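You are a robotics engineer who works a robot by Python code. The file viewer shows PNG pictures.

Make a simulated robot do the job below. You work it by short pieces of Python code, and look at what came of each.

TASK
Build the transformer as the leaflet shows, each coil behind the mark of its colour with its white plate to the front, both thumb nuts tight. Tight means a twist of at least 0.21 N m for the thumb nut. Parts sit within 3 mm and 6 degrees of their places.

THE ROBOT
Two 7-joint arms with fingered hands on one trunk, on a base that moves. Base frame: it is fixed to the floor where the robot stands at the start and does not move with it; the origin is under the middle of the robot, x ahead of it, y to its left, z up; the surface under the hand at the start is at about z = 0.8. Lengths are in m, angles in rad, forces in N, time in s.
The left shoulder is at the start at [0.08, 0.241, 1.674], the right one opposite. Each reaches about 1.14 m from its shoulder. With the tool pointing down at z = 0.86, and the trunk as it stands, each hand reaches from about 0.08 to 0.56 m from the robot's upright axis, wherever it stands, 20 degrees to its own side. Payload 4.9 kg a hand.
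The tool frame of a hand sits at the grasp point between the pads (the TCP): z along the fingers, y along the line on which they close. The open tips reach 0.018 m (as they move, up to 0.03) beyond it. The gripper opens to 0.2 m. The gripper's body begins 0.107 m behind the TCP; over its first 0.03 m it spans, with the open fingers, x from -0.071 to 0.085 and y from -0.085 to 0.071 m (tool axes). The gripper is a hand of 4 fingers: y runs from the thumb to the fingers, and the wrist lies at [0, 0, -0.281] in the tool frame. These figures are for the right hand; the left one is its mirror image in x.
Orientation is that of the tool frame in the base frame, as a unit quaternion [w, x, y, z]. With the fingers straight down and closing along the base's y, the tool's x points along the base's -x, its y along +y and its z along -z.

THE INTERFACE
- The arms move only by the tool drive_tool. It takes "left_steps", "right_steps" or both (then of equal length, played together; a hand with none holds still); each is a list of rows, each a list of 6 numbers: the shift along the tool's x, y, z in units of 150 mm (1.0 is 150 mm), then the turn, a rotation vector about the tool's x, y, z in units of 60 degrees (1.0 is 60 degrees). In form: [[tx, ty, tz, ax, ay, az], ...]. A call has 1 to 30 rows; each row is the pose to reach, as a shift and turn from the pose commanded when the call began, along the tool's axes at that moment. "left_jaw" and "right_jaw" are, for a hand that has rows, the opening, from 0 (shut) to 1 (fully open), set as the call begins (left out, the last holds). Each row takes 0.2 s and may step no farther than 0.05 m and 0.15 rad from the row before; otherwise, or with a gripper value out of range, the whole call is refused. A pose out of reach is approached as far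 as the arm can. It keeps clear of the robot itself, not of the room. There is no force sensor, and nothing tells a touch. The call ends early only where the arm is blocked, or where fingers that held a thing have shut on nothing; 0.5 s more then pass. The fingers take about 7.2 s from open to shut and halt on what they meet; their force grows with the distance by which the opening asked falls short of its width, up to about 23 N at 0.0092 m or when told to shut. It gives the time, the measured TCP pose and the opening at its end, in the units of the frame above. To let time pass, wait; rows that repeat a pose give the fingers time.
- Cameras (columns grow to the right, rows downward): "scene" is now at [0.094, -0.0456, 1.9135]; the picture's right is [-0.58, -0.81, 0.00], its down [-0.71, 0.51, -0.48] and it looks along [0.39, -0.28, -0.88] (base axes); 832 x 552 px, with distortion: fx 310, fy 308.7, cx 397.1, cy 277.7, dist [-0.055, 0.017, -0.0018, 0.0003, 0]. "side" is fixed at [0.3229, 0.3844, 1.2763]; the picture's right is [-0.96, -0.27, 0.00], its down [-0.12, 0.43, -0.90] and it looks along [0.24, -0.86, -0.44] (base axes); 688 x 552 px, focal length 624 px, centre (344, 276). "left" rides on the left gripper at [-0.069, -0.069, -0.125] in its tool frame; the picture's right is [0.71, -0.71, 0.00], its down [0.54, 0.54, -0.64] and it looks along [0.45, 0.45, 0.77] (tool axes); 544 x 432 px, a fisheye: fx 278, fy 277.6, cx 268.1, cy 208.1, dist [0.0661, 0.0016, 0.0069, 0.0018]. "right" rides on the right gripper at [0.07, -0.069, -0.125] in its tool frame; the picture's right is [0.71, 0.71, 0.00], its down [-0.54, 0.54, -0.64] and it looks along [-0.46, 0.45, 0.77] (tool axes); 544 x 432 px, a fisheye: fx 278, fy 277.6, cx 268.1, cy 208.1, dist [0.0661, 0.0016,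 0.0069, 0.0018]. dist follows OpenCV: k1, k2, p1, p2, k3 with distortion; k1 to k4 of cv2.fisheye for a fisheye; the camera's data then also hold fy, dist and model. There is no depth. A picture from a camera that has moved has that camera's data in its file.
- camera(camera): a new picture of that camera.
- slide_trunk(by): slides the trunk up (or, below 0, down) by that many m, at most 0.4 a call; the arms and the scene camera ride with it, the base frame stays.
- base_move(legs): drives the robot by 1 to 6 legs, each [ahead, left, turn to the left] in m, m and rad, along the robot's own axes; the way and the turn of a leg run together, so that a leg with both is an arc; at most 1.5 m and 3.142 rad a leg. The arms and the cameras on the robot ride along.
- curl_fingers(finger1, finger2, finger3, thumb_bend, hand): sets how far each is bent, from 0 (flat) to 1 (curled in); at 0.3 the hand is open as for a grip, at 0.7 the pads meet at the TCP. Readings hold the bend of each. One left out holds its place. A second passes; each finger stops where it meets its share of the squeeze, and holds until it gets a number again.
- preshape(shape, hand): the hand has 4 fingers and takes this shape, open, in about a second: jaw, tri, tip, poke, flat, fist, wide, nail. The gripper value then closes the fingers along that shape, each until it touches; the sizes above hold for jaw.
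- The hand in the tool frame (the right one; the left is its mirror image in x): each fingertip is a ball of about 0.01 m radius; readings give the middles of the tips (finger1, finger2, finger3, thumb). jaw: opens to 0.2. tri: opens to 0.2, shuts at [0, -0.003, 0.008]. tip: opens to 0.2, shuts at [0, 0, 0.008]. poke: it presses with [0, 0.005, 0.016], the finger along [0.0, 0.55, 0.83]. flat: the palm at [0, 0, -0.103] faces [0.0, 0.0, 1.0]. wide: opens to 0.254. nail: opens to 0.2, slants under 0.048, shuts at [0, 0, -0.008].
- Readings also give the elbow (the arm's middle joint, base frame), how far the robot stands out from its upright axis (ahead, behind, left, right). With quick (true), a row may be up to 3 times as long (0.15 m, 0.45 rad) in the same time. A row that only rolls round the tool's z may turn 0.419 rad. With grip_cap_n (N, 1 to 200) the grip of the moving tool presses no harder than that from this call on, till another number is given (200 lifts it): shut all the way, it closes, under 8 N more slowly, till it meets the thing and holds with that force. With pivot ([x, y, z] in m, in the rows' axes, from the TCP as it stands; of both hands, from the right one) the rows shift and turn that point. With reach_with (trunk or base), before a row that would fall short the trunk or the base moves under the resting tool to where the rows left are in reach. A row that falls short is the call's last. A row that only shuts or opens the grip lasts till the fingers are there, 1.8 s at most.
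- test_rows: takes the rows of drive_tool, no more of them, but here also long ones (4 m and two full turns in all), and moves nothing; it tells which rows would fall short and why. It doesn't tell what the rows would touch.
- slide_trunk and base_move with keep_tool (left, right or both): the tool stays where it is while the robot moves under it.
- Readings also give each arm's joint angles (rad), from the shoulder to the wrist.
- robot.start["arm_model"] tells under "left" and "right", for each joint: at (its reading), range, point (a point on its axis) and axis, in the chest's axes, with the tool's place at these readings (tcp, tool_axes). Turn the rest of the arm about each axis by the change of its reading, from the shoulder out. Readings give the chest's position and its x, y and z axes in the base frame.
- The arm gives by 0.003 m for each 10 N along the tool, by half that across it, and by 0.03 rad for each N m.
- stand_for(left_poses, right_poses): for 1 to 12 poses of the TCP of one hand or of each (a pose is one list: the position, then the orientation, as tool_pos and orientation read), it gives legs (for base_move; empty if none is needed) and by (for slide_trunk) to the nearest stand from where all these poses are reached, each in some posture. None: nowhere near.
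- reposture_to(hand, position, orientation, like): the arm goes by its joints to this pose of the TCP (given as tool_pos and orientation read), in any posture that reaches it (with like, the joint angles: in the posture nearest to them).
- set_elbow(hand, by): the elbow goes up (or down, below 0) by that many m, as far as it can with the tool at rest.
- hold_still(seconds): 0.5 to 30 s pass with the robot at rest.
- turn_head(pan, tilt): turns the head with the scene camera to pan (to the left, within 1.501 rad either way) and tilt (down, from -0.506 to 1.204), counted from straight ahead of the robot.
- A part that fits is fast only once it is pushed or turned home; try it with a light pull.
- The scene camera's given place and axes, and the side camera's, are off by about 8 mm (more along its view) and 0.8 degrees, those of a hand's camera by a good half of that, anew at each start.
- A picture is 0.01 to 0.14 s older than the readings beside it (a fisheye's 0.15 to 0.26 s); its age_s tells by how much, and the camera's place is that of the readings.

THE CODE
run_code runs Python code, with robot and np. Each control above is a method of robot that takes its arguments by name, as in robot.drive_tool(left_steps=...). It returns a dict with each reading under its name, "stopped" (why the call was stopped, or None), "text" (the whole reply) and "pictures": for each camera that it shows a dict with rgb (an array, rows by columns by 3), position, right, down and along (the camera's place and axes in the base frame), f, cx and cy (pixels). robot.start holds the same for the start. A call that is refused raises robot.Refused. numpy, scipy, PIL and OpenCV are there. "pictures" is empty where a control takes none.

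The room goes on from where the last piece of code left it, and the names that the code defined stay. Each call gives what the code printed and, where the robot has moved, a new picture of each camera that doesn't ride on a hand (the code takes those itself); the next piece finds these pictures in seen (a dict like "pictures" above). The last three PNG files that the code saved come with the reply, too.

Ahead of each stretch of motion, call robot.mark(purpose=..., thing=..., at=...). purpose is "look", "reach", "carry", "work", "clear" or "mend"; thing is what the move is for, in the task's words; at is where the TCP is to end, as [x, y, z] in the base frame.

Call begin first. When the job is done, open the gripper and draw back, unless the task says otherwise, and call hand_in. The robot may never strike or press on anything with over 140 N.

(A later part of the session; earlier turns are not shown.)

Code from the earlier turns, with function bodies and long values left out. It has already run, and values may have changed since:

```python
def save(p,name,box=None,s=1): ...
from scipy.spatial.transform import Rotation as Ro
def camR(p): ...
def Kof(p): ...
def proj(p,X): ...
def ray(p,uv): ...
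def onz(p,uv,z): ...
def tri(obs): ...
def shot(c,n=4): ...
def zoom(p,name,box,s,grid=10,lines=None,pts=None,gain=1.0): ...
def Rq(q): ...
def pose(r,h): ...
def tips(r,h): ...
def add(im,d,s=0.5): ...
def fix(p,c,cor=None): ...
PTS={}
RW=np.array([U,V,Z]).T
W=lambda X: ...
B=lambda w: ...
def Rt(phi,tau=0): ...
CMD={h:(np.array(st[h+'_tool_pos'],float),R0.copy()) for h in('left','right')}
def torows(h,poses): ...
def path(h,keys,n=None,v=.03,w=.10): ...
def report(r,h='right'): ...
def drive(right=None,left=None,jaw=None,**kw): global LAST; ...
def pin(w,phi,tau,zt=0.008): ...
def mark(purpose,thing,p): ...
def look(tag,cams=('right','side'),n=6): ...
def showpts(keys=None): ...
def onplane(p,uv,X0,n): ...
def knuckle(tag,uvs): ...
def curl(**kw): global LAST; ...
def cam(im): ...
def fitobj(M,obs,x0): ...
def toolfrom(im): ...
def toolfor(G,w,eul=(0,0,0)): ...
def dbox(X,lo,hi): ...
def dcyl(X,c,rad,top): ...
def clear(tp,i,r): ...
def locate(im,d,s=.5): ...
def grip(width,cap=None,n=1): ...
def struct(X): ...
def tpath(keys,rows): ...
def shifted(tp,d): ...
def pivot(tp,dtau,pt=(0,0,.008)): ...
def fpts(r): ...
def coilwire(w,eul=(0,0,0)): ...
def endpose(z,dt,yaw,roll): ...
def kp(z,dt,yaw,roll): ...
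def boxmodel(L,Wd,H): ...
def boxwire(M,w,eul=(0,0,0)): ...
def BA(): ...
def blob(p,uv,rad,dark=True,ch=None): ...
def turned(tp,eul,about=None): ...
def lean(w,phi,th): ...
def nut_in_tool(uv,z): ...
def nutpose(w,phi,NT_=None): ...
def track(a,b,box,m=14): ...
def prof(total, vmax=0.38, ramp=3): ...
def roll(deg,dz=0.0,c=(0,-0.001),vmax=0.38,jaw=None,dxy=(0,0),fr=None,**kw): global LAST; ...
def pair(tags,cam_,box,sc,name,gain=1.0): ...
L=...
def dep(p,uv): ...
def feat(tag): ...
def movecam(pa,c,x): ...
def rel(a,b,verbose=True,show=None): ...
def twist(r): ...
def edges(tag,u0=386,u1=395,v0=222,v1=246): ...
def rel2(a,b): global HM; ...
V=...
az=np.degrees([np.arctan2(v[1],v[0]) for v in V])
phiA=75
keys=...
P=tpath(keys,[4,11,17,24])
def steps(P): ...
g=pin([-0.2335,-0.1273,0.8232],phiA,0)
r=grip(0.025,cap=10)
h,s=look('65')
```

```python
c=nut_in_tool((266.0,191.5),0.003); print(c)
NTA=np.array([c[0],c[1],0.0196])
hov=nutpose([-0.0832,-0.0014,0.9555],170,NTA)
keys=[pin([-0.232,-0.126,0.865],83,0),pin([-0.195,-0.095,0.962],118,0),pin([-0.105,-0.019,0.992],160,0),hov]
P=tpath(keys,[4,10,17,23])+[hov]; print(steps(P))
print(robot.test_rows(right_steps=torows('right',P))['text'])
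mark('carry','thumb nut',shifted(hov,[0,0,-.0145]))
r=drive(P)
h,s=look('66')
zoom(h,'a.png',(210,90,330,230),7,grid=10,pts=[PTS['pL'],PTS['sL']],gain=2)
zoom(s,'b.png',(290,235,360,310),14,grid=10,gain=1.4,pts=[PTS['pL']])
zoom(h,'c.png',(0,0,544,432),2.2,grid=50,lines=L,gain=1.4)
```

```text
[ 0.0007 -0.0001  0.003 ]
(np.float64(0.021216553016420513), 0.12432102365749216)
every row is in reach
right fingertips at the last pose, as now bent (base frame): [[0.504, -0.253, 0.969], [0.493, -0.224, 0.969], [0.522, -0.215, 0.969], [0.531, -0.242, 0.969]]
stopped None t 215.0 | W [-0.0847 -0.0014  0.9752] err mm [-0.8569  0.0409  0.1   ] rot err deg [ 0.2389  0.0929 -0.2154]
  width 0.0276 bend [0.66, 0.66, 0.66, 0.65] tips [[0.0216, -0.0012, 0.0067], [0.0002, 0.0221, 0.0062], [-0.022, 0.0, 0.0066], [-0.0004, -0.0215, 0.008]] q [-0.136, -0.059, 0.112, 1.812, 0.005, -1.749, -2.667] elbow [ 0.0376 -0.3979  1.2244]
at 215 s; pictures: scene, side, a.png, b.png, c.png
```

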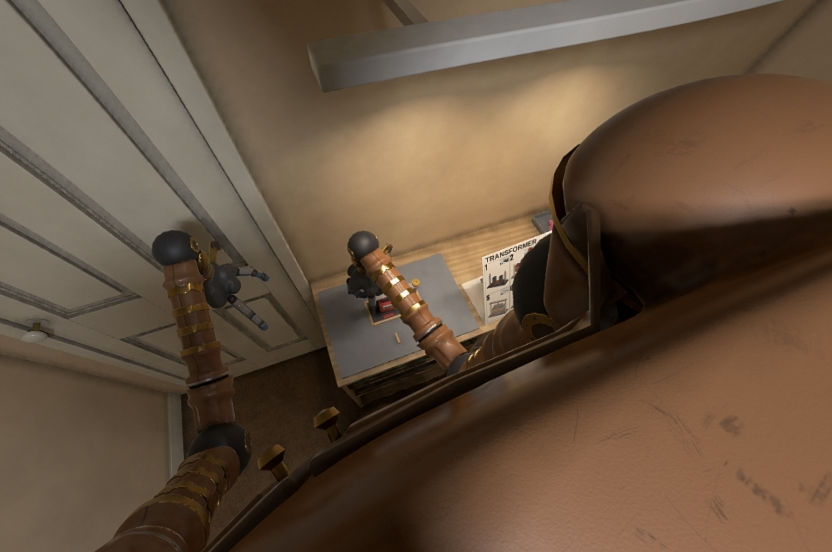

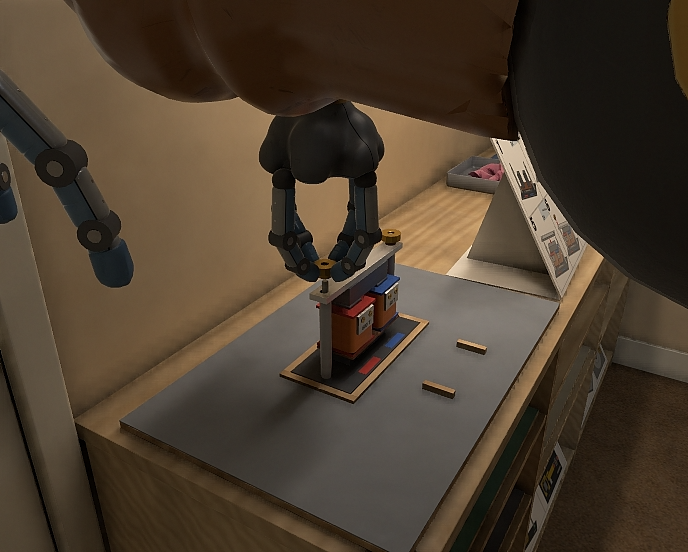

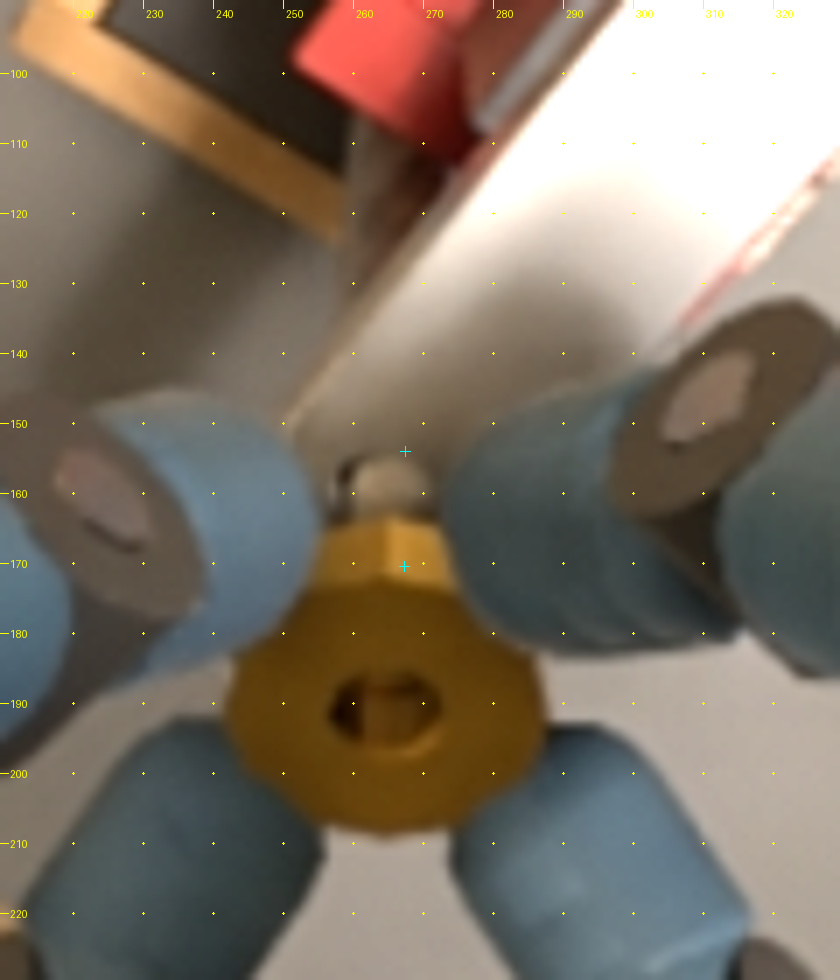

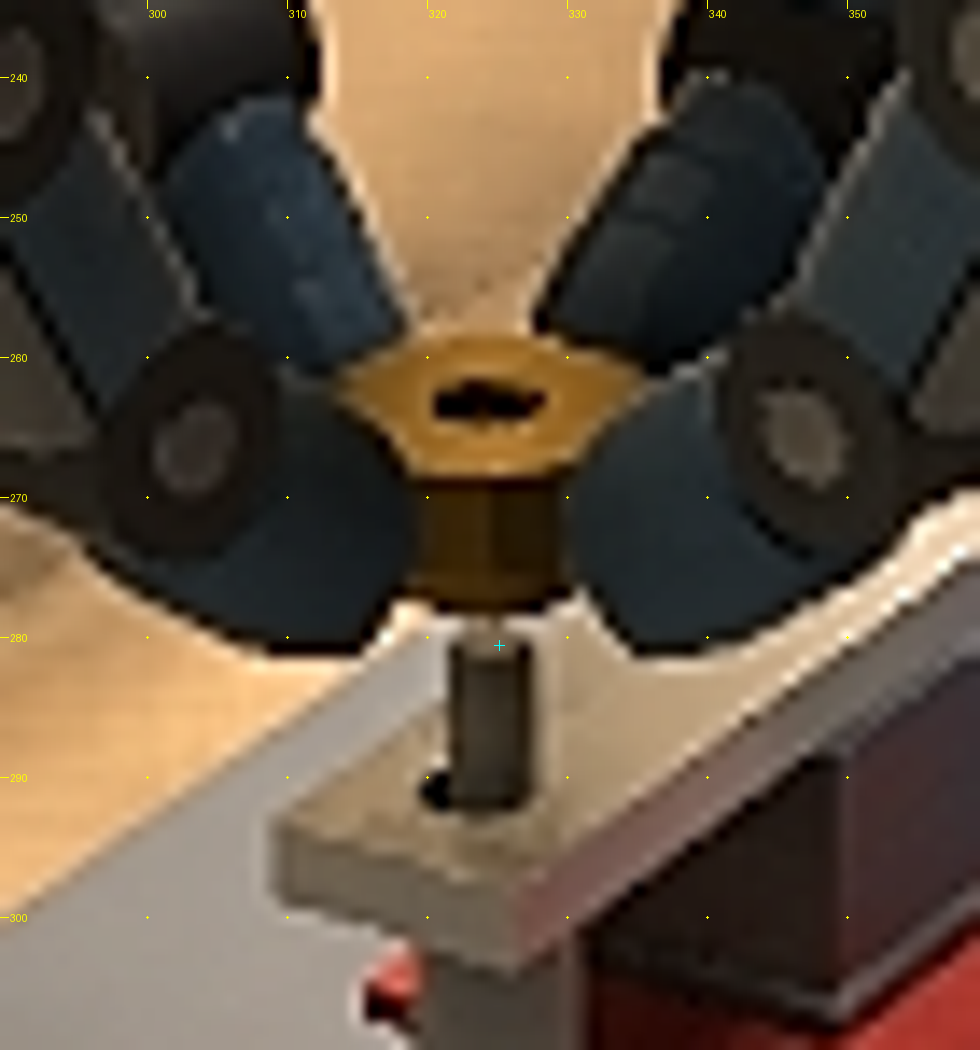

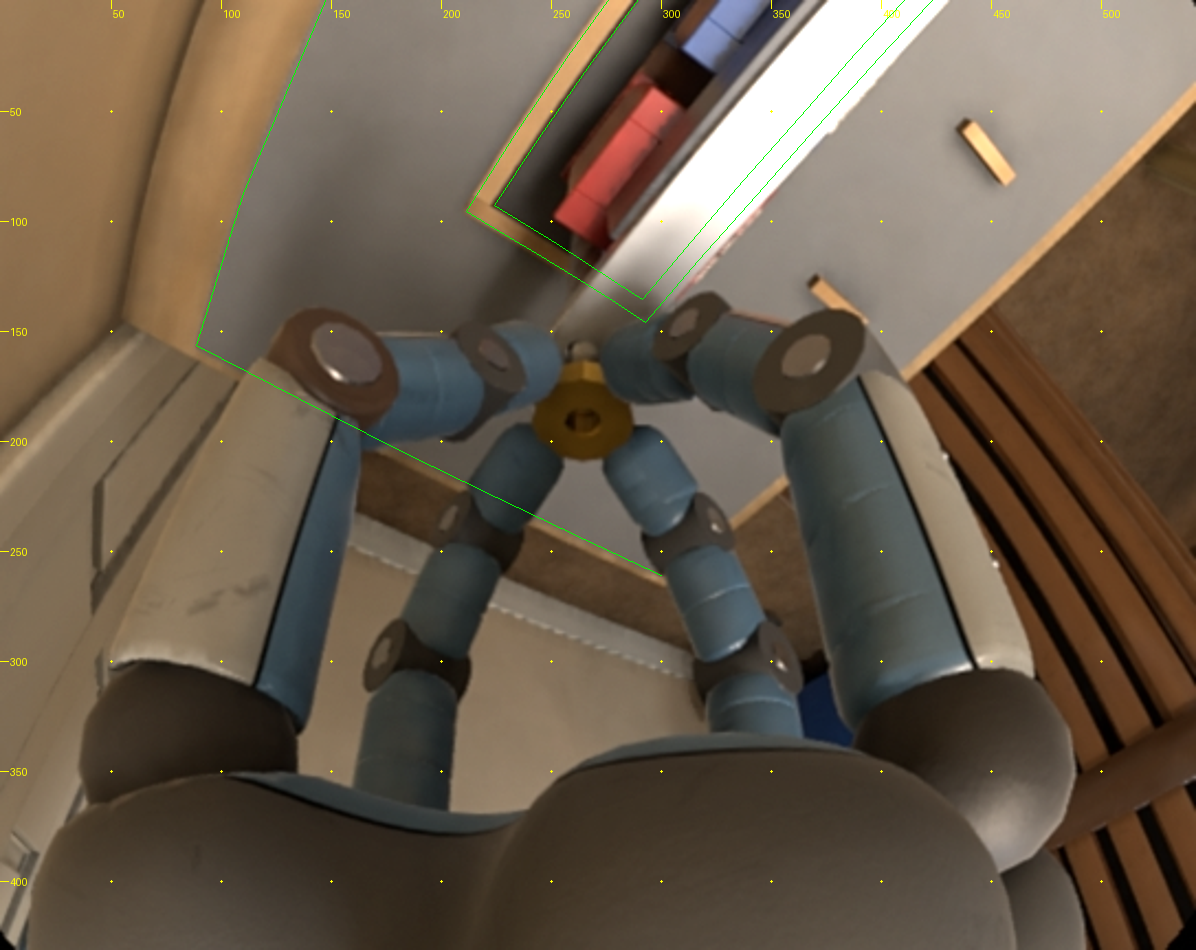

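```python
cn=nut_in_tool((264.6,190.9),0.0035); cs=nut_in_tool((265.0,159.3),0.040)
print(cn,cs,'stud-nut W mm',1e3*RW.T@CMD['right'][1]@(cs-cn))
for z in (0.971,0.972,0.973): print(z,W(onz(s,[(324.3,263.1)],z)[0]))
print(W(onz(s,[(324.5,280.3)],0.9497)[0]))
zoom(h,'a.png',(245,145,285,200),18,grid=5,gain=2)
```

```text
[ 0.0001 -0.0007  0.0035] [ 0.0001 -0.0009  0.04  ] stud-nut W mm [ -0.0041   0.1115 -36.5   ]
0.971 [-0.0819  0.0002  0.971 ]
0.972 [-0.0837 -0.001   0.972 ]
0.973 [-0.0855 -0.0021  0.973 ]
[-0.0829 -0.0004  0.9497]
at 215 s; pictures: a.png
```

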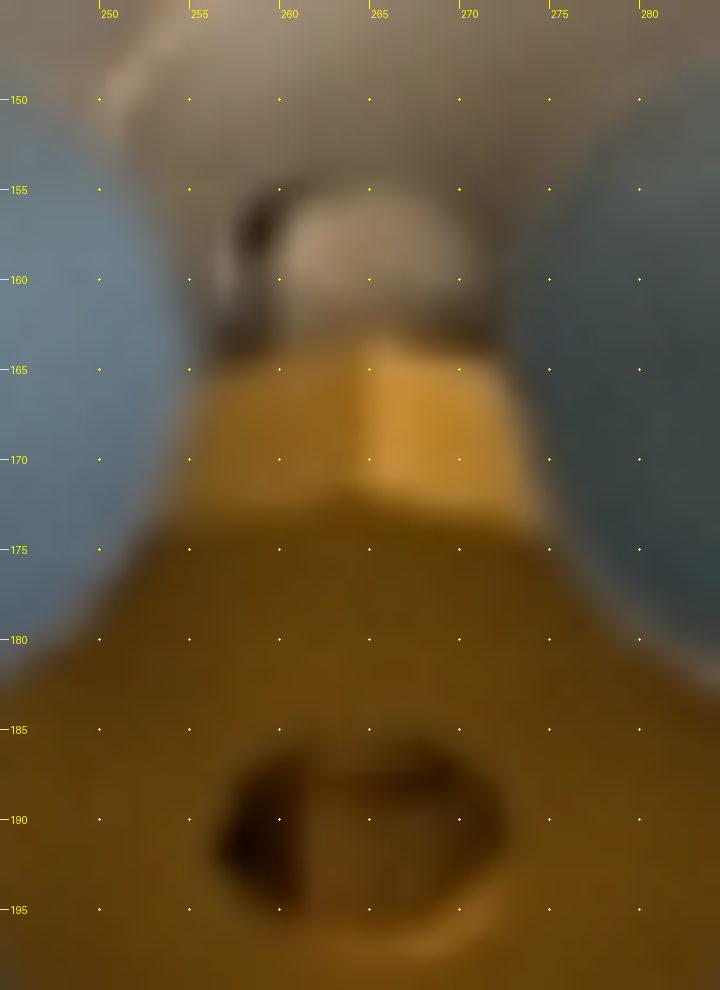

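```python
g=shifted(CMD['right'],[0,0,-0.0160])
mark('carry','thumb nut',g)
r=drive(path('right',[g],n=7))
h,s=look('67')
pair(['66','67'],'right',(230,145,300,220),10,'a.png',2.0)
pair(['66','67'],'side',(300,245,350,310),14,'b.png',1.6)
print(track('side66','side67',(319,260,330,267),m=14))
```

```text
stopped None t 216.7 | W [-0.0832 -0.0001  0.9609] err mm [0.6613 1.2959 1.8   ] rot err deg [ 0.2389  0.0929 -0.2154]
  width 0.0277 bend [0.66, 0.66, 0.66, 0.65] tips [[0.0207, -0.0012, 0.0071], [-0.0001, 0.0209, 0.0063], [-0.0209, 0.0001, 0.0069], [0.0004, -0.0209, 0.0063]] q [-0.136, -0.061, 0.112, 1.777, 0.005, -1.712, -2.667] elbow [ 0.0397 -0.4032  1.2247]
(0.375, 11.5, 0.93)
at 217 s; pictures: scene, side, a.png, b.png
```

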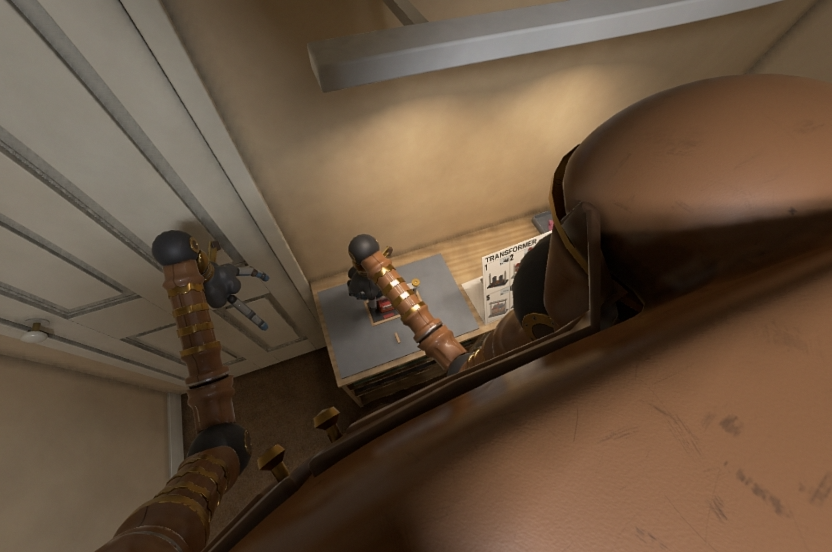

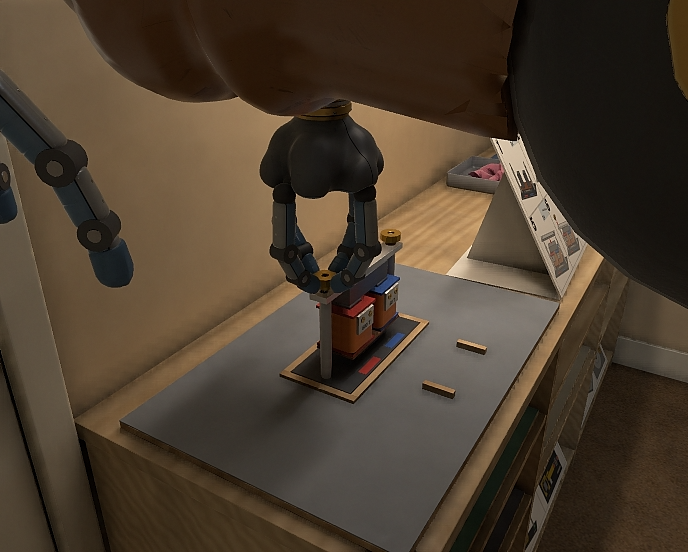

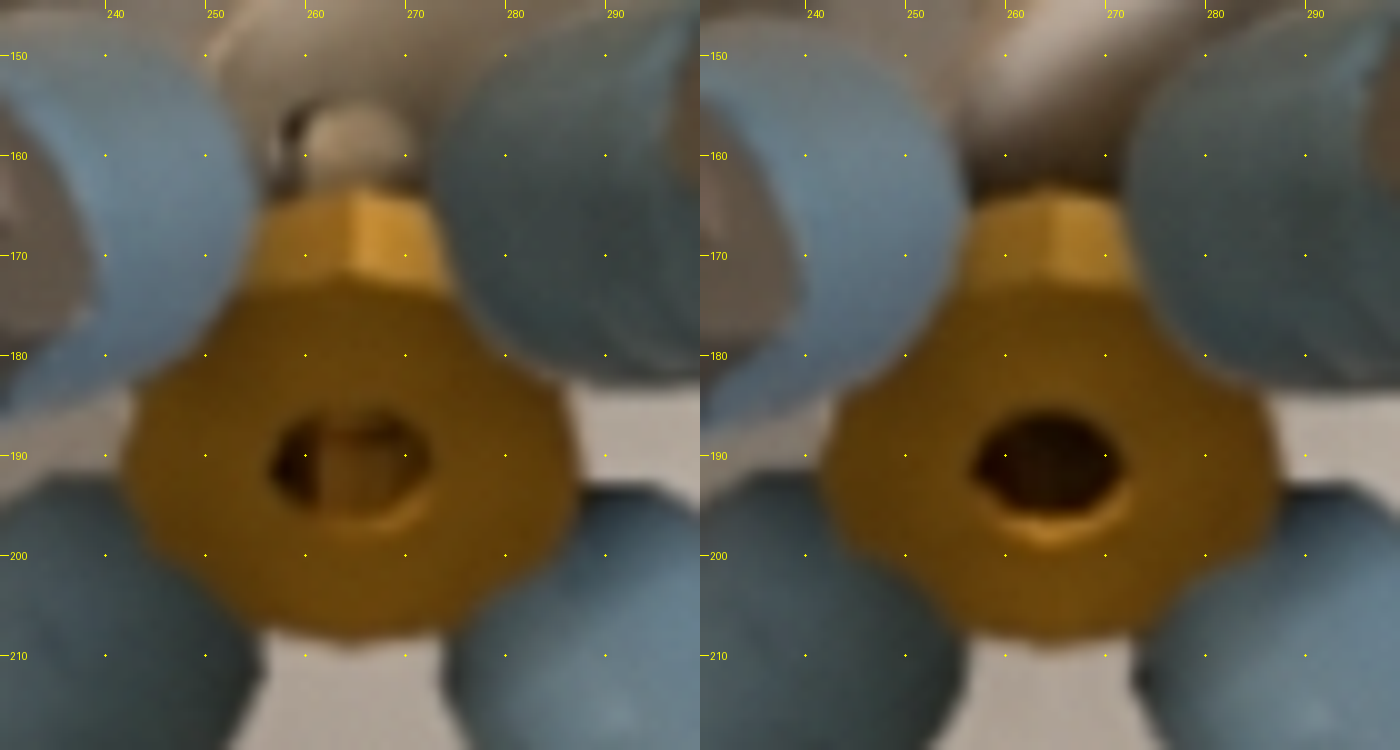

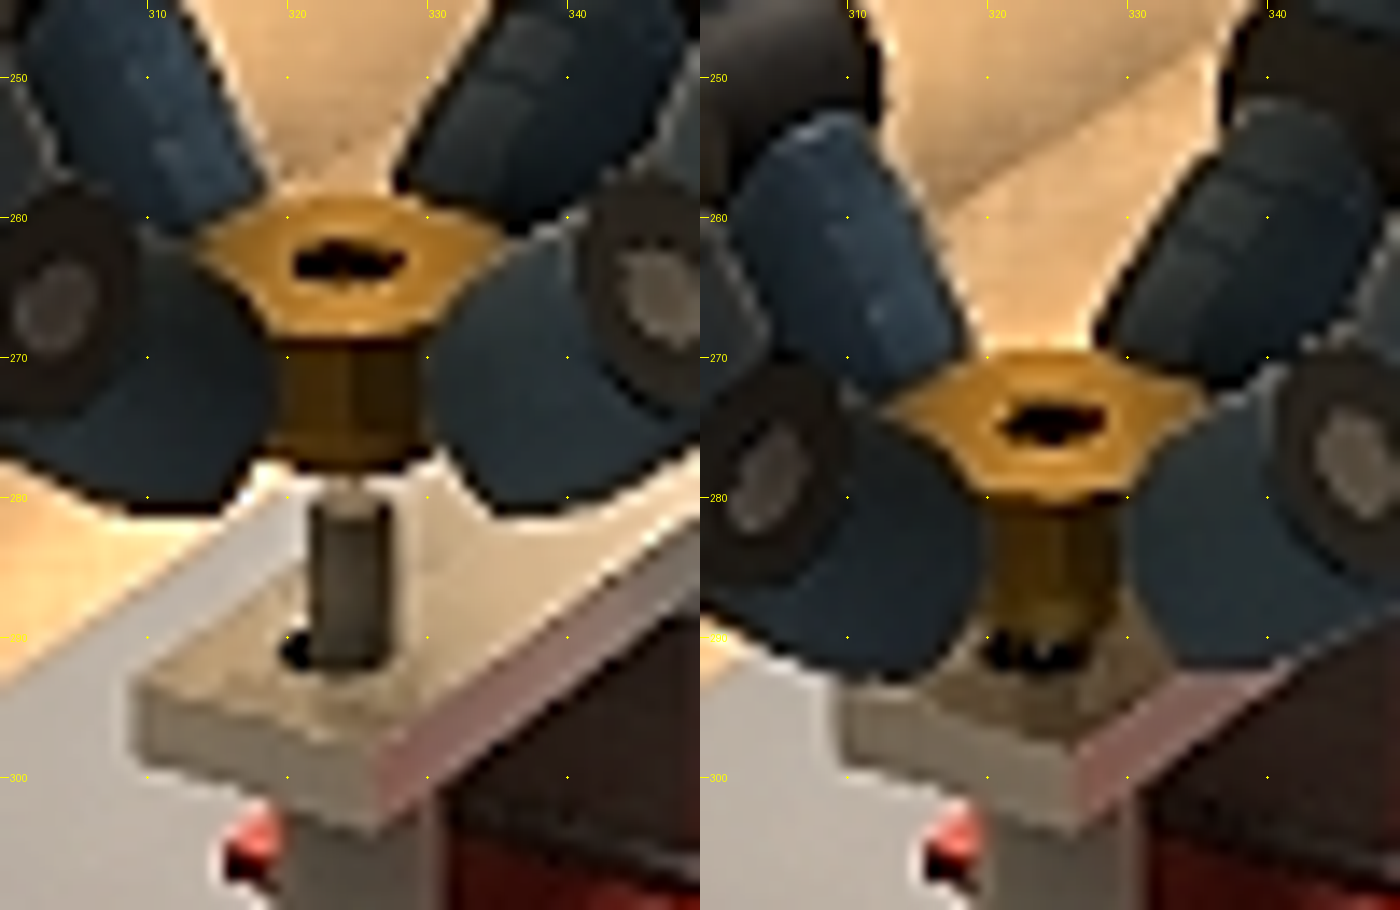

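```python
CC=(0,-0.0008)
mark('work','thumb nut',shifted(CMD['right'],[0,0,-.001]))
r=roll(315,0.0010,c=CC,vmax=0.35)
h,s=look('68')
pair(['67','68'],'right',(230,145,300,220),10,'a.png',2.0)
print(W(CMD['right'][0]))
```

```text
18 rows
stopped None t 220.8 | W [-0.0837 -0.      0.9608] err mm [-0.4719  1.2214  2.7   ] rot err deg [ 0.1465  0.0693 -0.1663]
  width 0.0263 bend [0.66, 0.66, 0.66, 0.65] tips [[0.0207, -0.0012, 0.0071], [-0.0005, 0.0208, 0.0075], [-0.0215, -0.0011, 0.0067], [-0.0001, -0.0205, 0.0085]] q [0.045, -0.063, -0.058, 1.777, -0.002, -1.707, 2.817] elbow [ 0.0354 -0.4028  1.2276]
  allow [0.175, -5.76]
[-0.0833 -0.0013  0.9581]
at 221 s; pictures: scene, side, a.png
```

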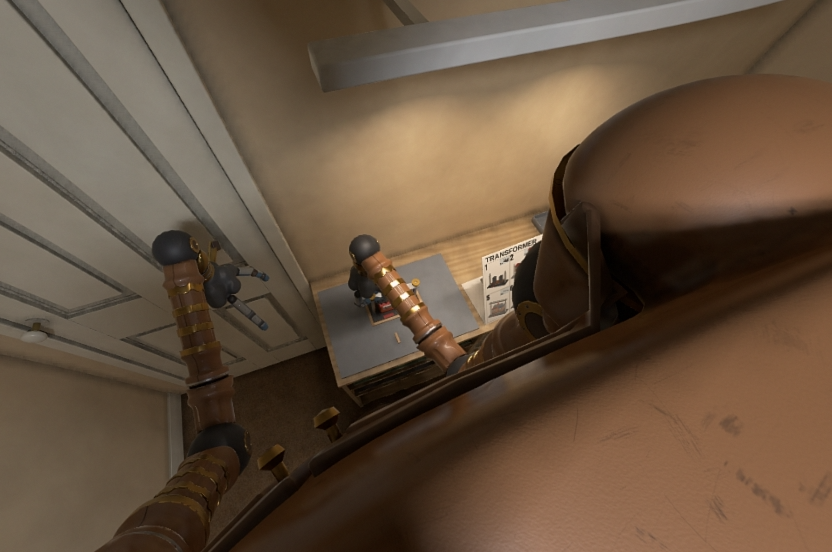

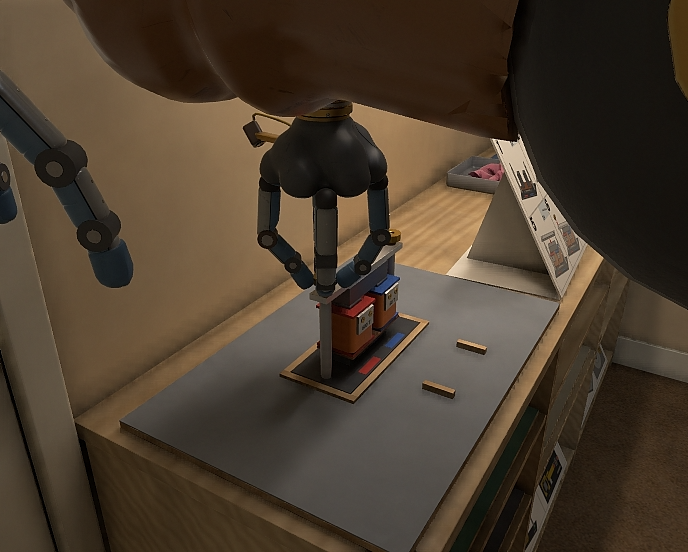

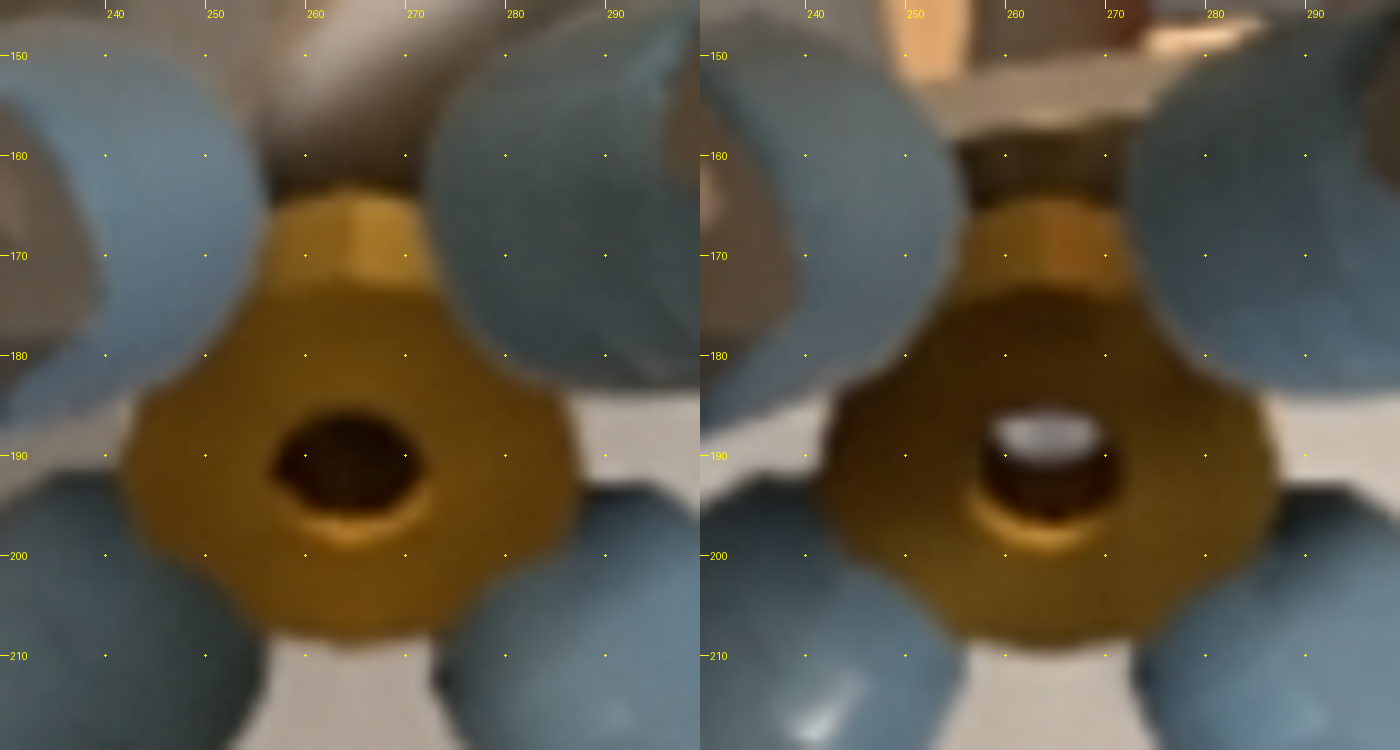

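```python
mark('work','thumb nut',CMD['right'])
grip(0.040)
r=roll(-315,-0.0005,c=CC,vmax=0.41)
h,s=look('69')
pair(['67','69'],'right',(230,145,300,220),10,'a.png',2.0)
pair(['67','69'],'side',(300,245,350,310),14,'b.png',1.6)
print(track('side67','side69',(319,271,330,282),m=5))
```

```text
stopped None t 222.1 | W [-0.0836 -0.0001  0.9604] err mm [-0.3486  1.152   2.3   ] rot err deg [ 0.1465  0.0693 -0.0066]
  width 0.0403 bend [0.62, 0.62, 0.63, 0.62] tips [[0.0291, 0.0002, 0.0078], [0.0006, 0.0284, 0.0074], [-0.0292, -0.0005, 0.008], [0.0002, -0.029, 0.0078]] q [0.045, -0.063, -0.058, 1.775, -0.003, -1.705, 2.815] elbow [ 0.0354 -0.4028  1.2276]
16 rows
stopped None t 226.0 | W [-0.0838 -0.0004  0.9607] err mm [0.1104 1.038  2.1   ] rot err deg [0.3237 0.0159 0.2946]
  width 0.0403 bend [0.62, 0.62, 0.62, 0.62] tips [[0.0291, 0.0002, 0.0078], [0.0006, 0.0284, 0.0074], [-0.0292, -0.0005, 0.008], [0.0002, -0.029, 0.0078]] q [-0.12, -0.065, 0.094, 1.778, 0.003, -1.705, -2.672] elbow [ 0.0394 -0.4035  1.2256]
  allow [5.585, -0.349]
(-0.125, 0.875, 0.93)
at 226 s; pictures: scene, side, a.png, b.png
```

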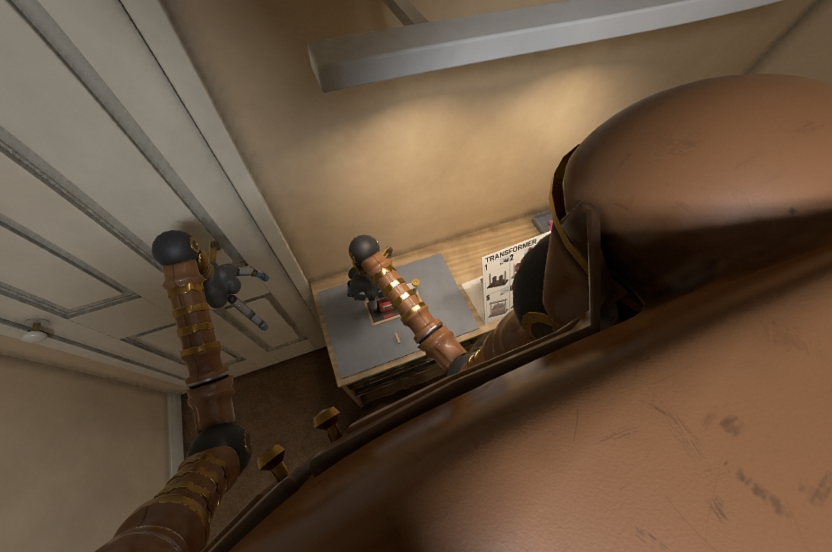

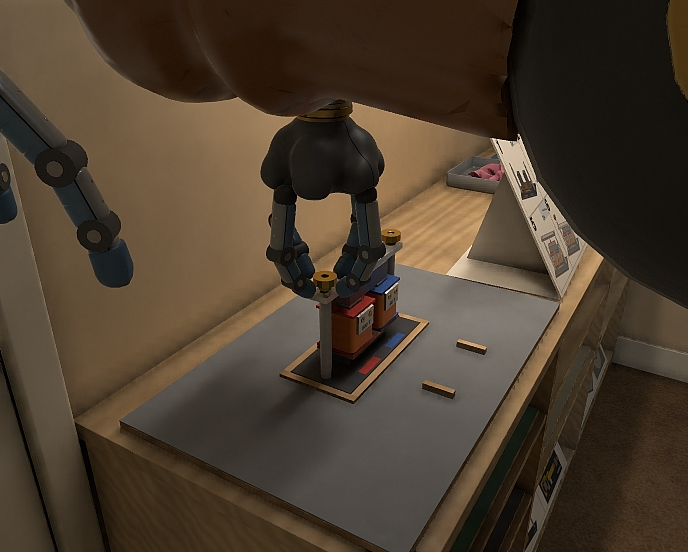

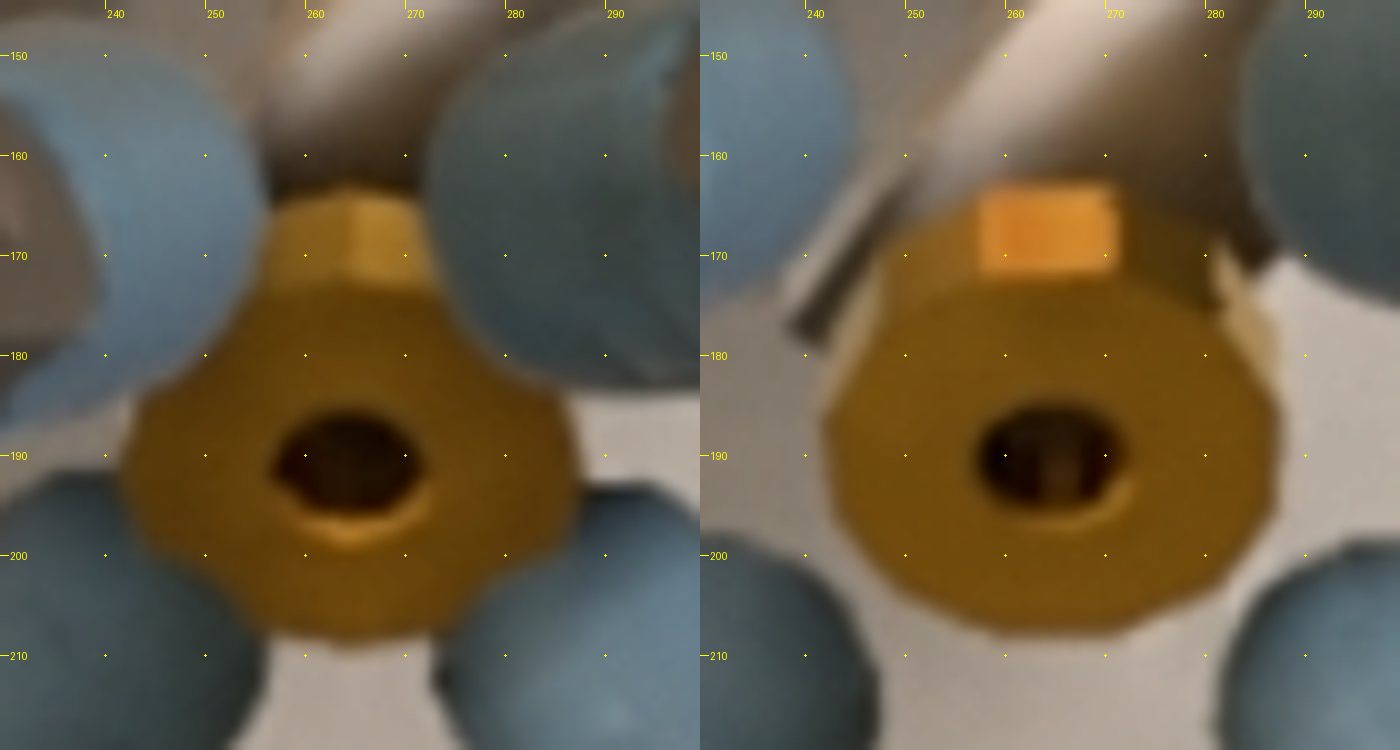

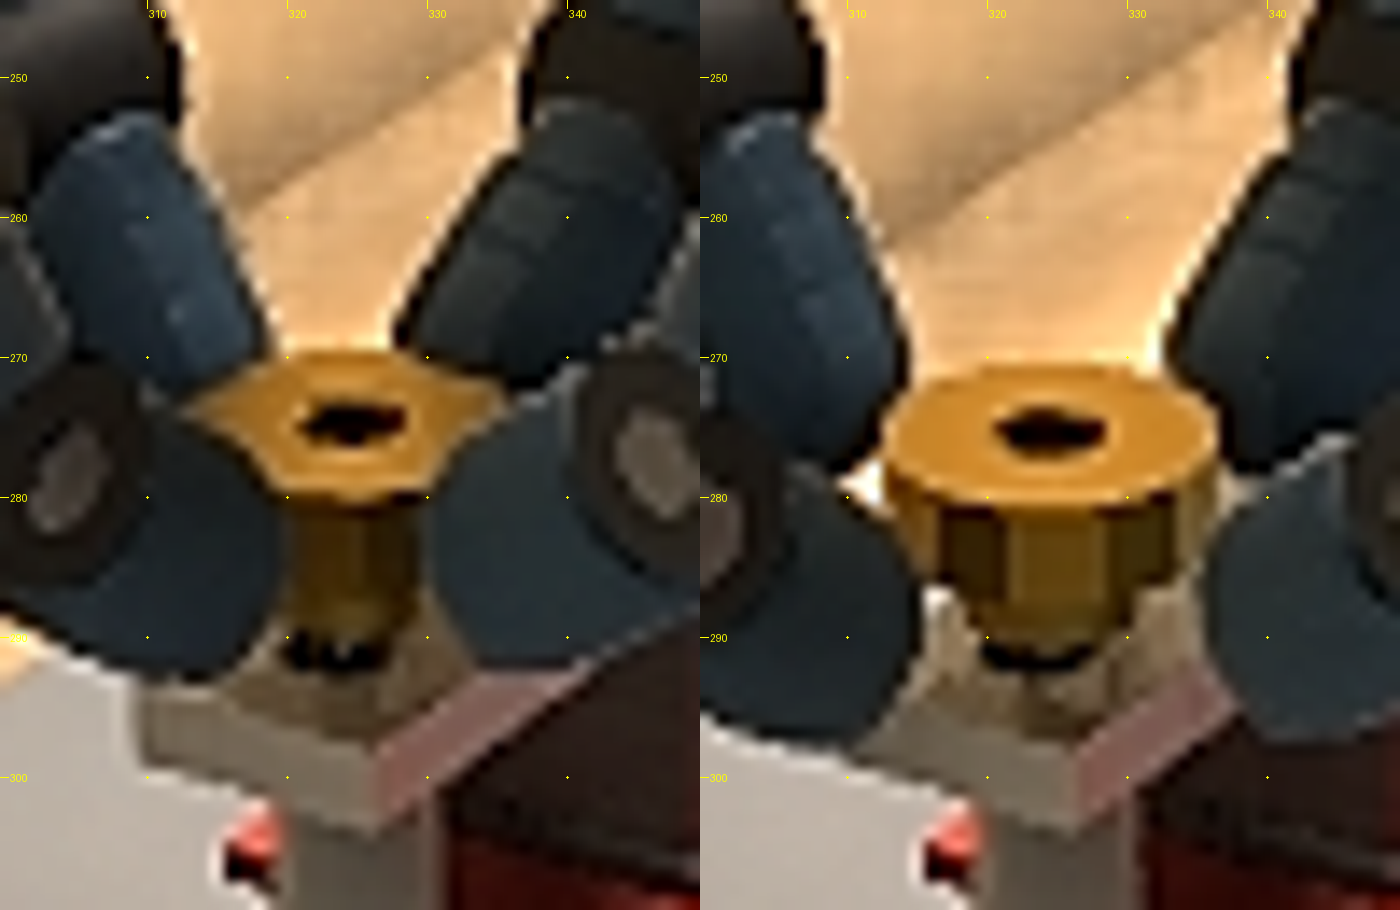

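```python
prev='69'
for tag in ('70','71'):
    mark('work','thumb nut',shifted(CMD['right'],[0,0,-.0011]))
    grip(0.025)
    look(tag+'a')
    r=roll(315,0.0011,c=CC,vmax=0.37); print('tip twist',twist(r))
    look(tag+'b')
    if r['stopped'] or twist(r)>1.2: print('resistance'); break
    grip(0.040)
    r=roll(-315,0.0,c=CC,vmax=0.41)
    h,s=look(tag)
    d=track('side'+prev,'side'+tag,(316,270,333,281),m=5); print(d); prev=tag
    if d[1]<0.5: break
pair(['70a','70b','71a','71b'] if tag=='71' else ['70a','70b'],'right',(235,150,295,215),6,'a.png',2.0)
pair(['69',prev],'side',(300,245,350,310),14,'b.png',1.6)
```

```text
stopped None t 227.5 | W [-0.0837 -0.0012  0.9597] err mm [0.1331 0.2137 1.1   ] rot err deg [ 0.2468 -0.069  -0.2154]
  width 0.0285 bend [0.66, 0.66, 0.66, 0.64] tips [[0.0205, -0.0006, 0.0066], [-0.0002, 0.0211, 0.0071], [-0.0215, 0.0007, 0.0069], [-0.0002, -0.0221, 0.0069]] q [-0.12, -0.066, 0.094, 1.778, 0.003, -1.703, -2.667] elbow [ 0.0394 -0.4035  1.2256]
17 rows
stopped None t 231.4 | W [-0.0842 -0.0013  0.9589] err mm [-0.9462 -0.0534  1.4   ] rot err deg [0.0386 0.1079 0.1532]
  width 0.0277 bend [0.66, 0.66, 0.66, 0.64] tips [[0.0205, -0.0006, 0.0066], [-0.0002, 0.0211, 0.0071], [-0.0215, 0.0007, 0.0069], [-0.0002, -0.0221, 0.0069]] q [0.061, -0.061, -0.073, 1.772, -0.005, -1.707, 2.813] elbow [ 0.0335 -0.4001  1.2236]
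  allow [0.175, -5.76]
tip twist 0.325
stopped None t 232.8 | W [-0.0844 -0.0013  0.9592] err mm [-1.1658 -0.0109  1.7   ] rot err deg [0.0386 0.108  0.087 ]
  width 0.0392 bend [0.62, 0.62, 0.62, 0.62] tips [[0.0297, -0.0007, 0.0083], [0.0001, 0.0284, 0.0077], [-0.0287, -0.0001, 0.0074], [0.0, -0.0308, 0.0085]] q [0.061, -0.061, -0.073, 1.772, -0.005, -1.709, 2.815] elbow [ 0.0335 -0.4001  1.2236]
16 rows
stopped None t 236.7 | W [-0.085  -0.0009  0.9586] err mm [-1.0878  0.4955  1.1   ] rot err deg [ 0.0849 -0.077   0.0397]
  width 0.0389 bend [0.62, 0.62, 0.62, 0.62] tips [[0.0302, -0.0002, 0.0085], [0.0001, 0.0284, 0.0077], [-0.0287, -0.0001, 0.0074], [-0.0005, -0.0301, 0.0088]] q [-0.108, -0.061, 0.082, 1.772, 0.002, -1.707, -2.669] elbow [ 0.0395 -0.4039  1.2229]
  allow [5.585, -0.349]
(0.0, 0.875, 0.96)
stopped None t 237.8 | W [-0.0847 -0.001   0.9584] err mm [-0.8414  0.3567  0.9   ] rot err deg [ 0.1618  0.0079 -0.1183]
  width 0.0269 bend [0.65, 0.66, 0.66, 0.65] tips [[0.0222, 0.0002, 0.0081], [-0.0004, 0.0213, 0.0088], [-0.0215, 0.0009, 0.0073], [0.0002, -0.0215, 0.0078]] q [-0.108, -0.061, 0.082, 1.772, 0.002, -1.707, -2.665] elbow [ 0.0395 -0.4039  1.2229]
17 rows
stopped None t 241.7 | W [-0.0831  0.      0.9583] err mm [0.1329 1.2866 1.9   ] rot err deg [ 0.0386  0.1079 -0.0066]
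  width 0.027 bend [0.66, 0.66, 0.66, 0.65] tips [[0.0209, 0.0002, 0.0078], [-0.0004, 0.0213, 0.0088], [-0.0215, 0.0009, 0.0073], [0.0003, -0.0221, 0.0069]] q [0.068, -0.061, -0.08, 1.768, -0.003, -1.703, 2.815] elbow [ 0.0328 -0.4019  1.2258]
  allow [0.175, -5.76]
tip twist -1.3552527156068805e-17
stopped None t 243.1 | W [-0.0835  0.0002  0.9587] err mm [-0.2368  1.4947  2.3   ] rot err deg [0.0386 0.108  0.087 ]
  width 0.0408 bend [0.62, 0.62, 0.62, 0.62] tips [[0.0291, -0.0001, 0.0083], [0.0004, 0.0285, 0.0083], [-0.0294, 0.0, 0.0083], [-0.0007, -0.029, 0.0094]] q [0.068, -0.061, -0.08, 1.77, -0.003, -1.703, 2.812] elbow [ 0.0328 -0.4019  1.2258]
16 rows
stopped None t 247.0 | W [-0.0832 -0.0001  0.9586] err mm [0.6613 1.2959 2.2   ] rot err deg [ 0.1618  0.0079 -0.1183]
  width 0.0409 bend [0.62, 0.62, 0.62, 0.62] tips [[0.0291, -0.0001, 0.0083], [0.0004, 0.0285, 0.0083], [-0.0294, 0.0, 0.0083], [0.0004, -0.0299, 0.008]] q [-0.105, -0.063, 0.08, 1.772, 0.003, -1.702, -2.67] elbow [ 0.0376 -0.4032  1.2252]
  allow [5.585, -0.349]
(-0.125, 0.75, 0.96)
at 247 s; pictures: scene, side, a.png, b.png
```

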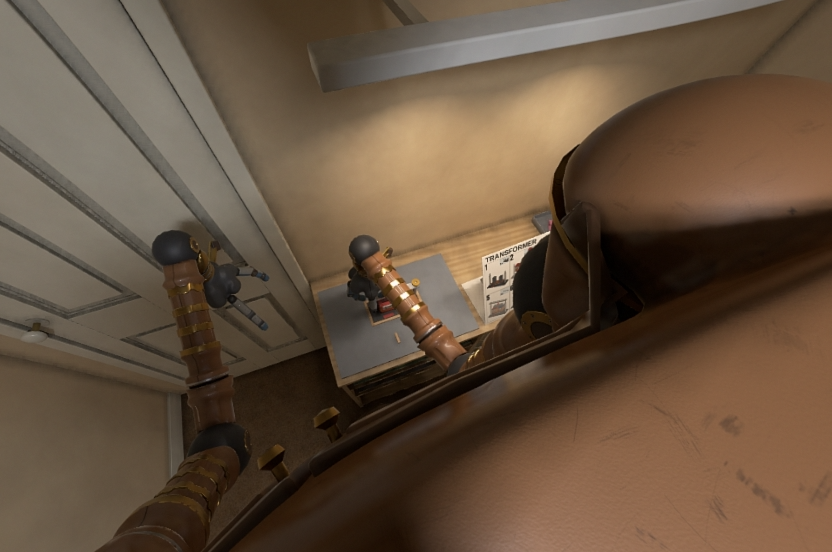

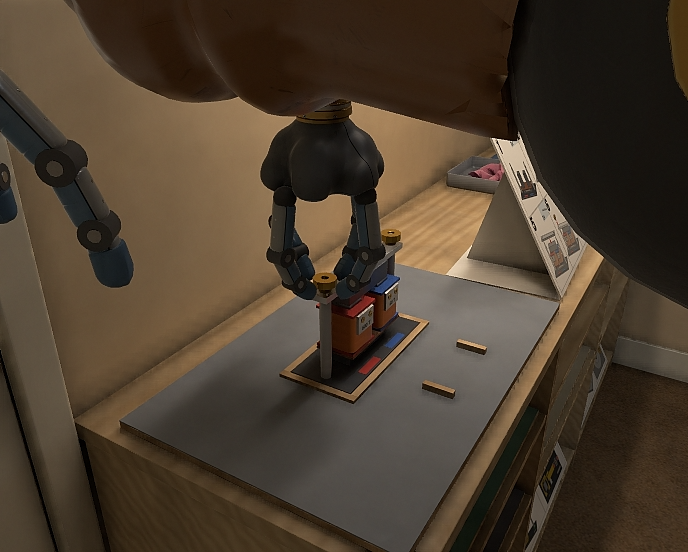

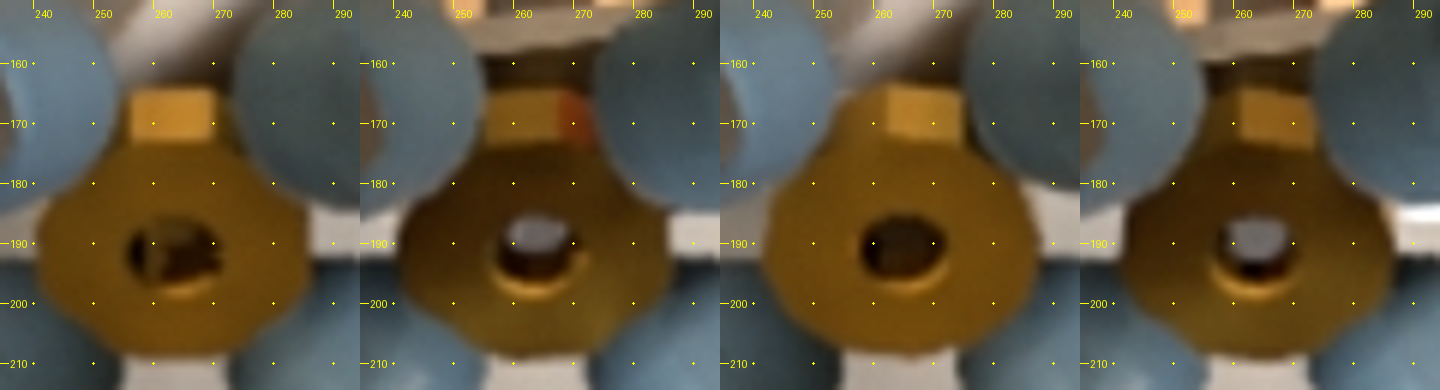

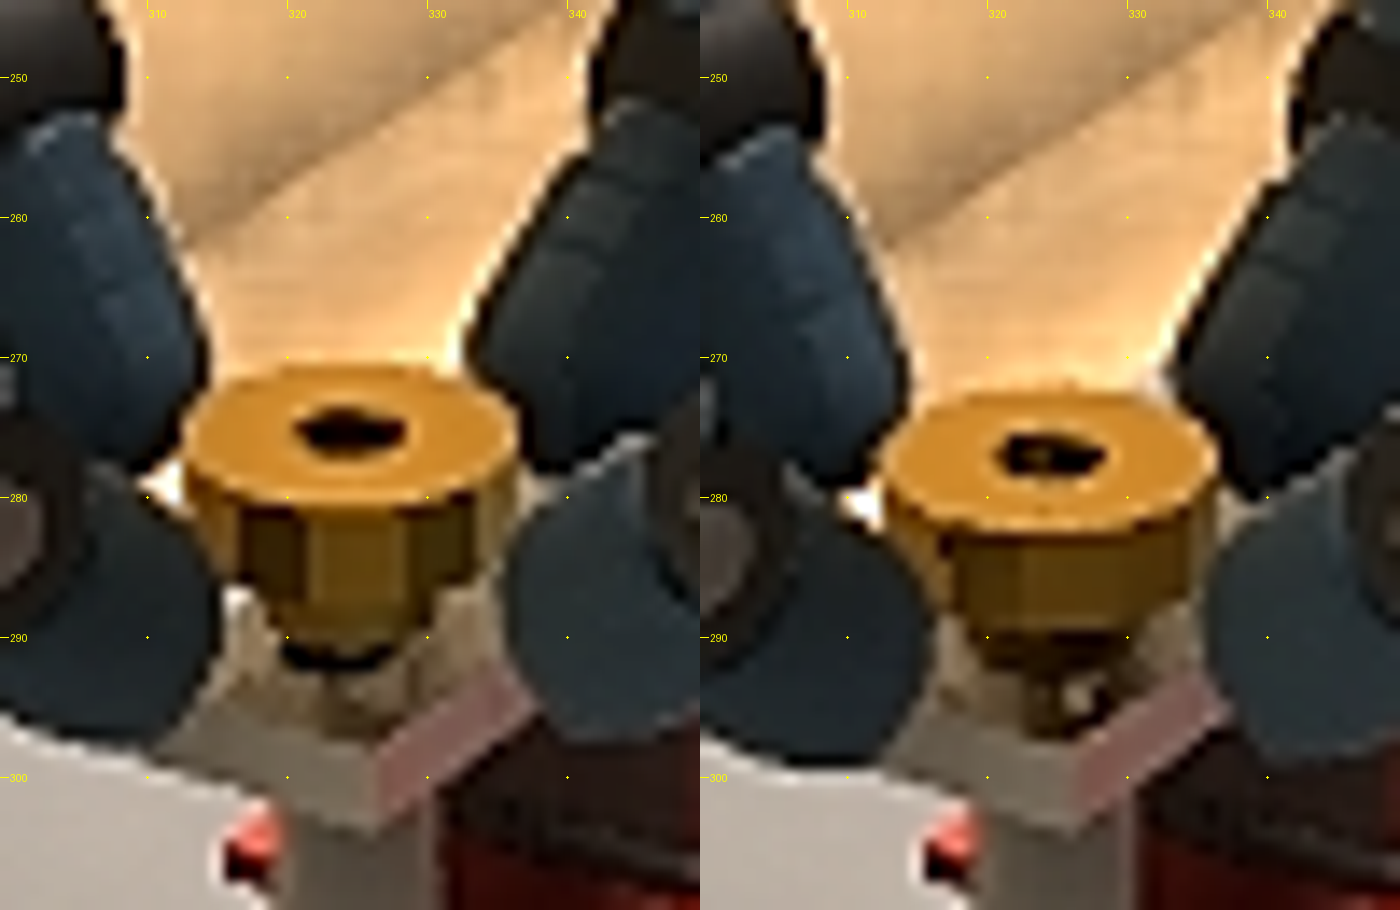

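```python
mark('work','thumb nut',shifted(CMD['right'],[0,0,-.0011]))
grip(0.025)
look('72a')
r=roll(315,0.0011,c=CC,vmax=0.37); print('tip twist',twist(r))
look('72b')
pair(['72a','72b'],'right',(230,145,300,220),10,'a.png',2.0)
print(track('side66','side72b',(280,340,400,405)),track('side66','side72b',(318,320,335,380),m=4))
```

```text
stopped None t 248.5 | W [-0.0832 -0.0004  0.9578] err mm [0.6458 0.98   1.4   ] rot err deg [ 0.2467 -0.069  -0.1183]
  width 0.0296 bend [0.66, 0.66, 0.66, 0.64] tips [[0.0208, -0.0002, 0.0073], [0.0005, 0.0195, 0.0067], [-0.0214, 0.0005, 0.0079], [-0.0005, -0.022, 0.0071]] q [-0.105, -0.065, 0.08, 1.772, 0.002, -1.7, -2.669] elbow [ 0.0376 -0.4032  1.2252]
17 rows
stopped None t 252.3 | W [-0.0824 -0.0013  0.9567] err mm [ 0.8256 -0.0773  1.4   ] rot err deg [ 0.401   0.1    -0.1663]
  width 0.0278 bend [0.66, 0.66, 0.66, 0.64] tips [[0.0208, -0.0002, 0.0073], [-0.0002, 0.0205, 0.0066], [-0.0214, 0.0005, 0.0079], [-0.0005, -0.022, 0.0071]] q [0.073, -0.066, -0.086, 1.772, -0.007, -1.695, 2.819] elbow [ 0.0347 -0.4034  1.2242]
  allow [0.175, -5.76]
tip twist 0.25
(0.0, 0.0, 0.99) (0.0, 0.0, 0.99)
at 252 s; pictures: scene, side, a.png
```

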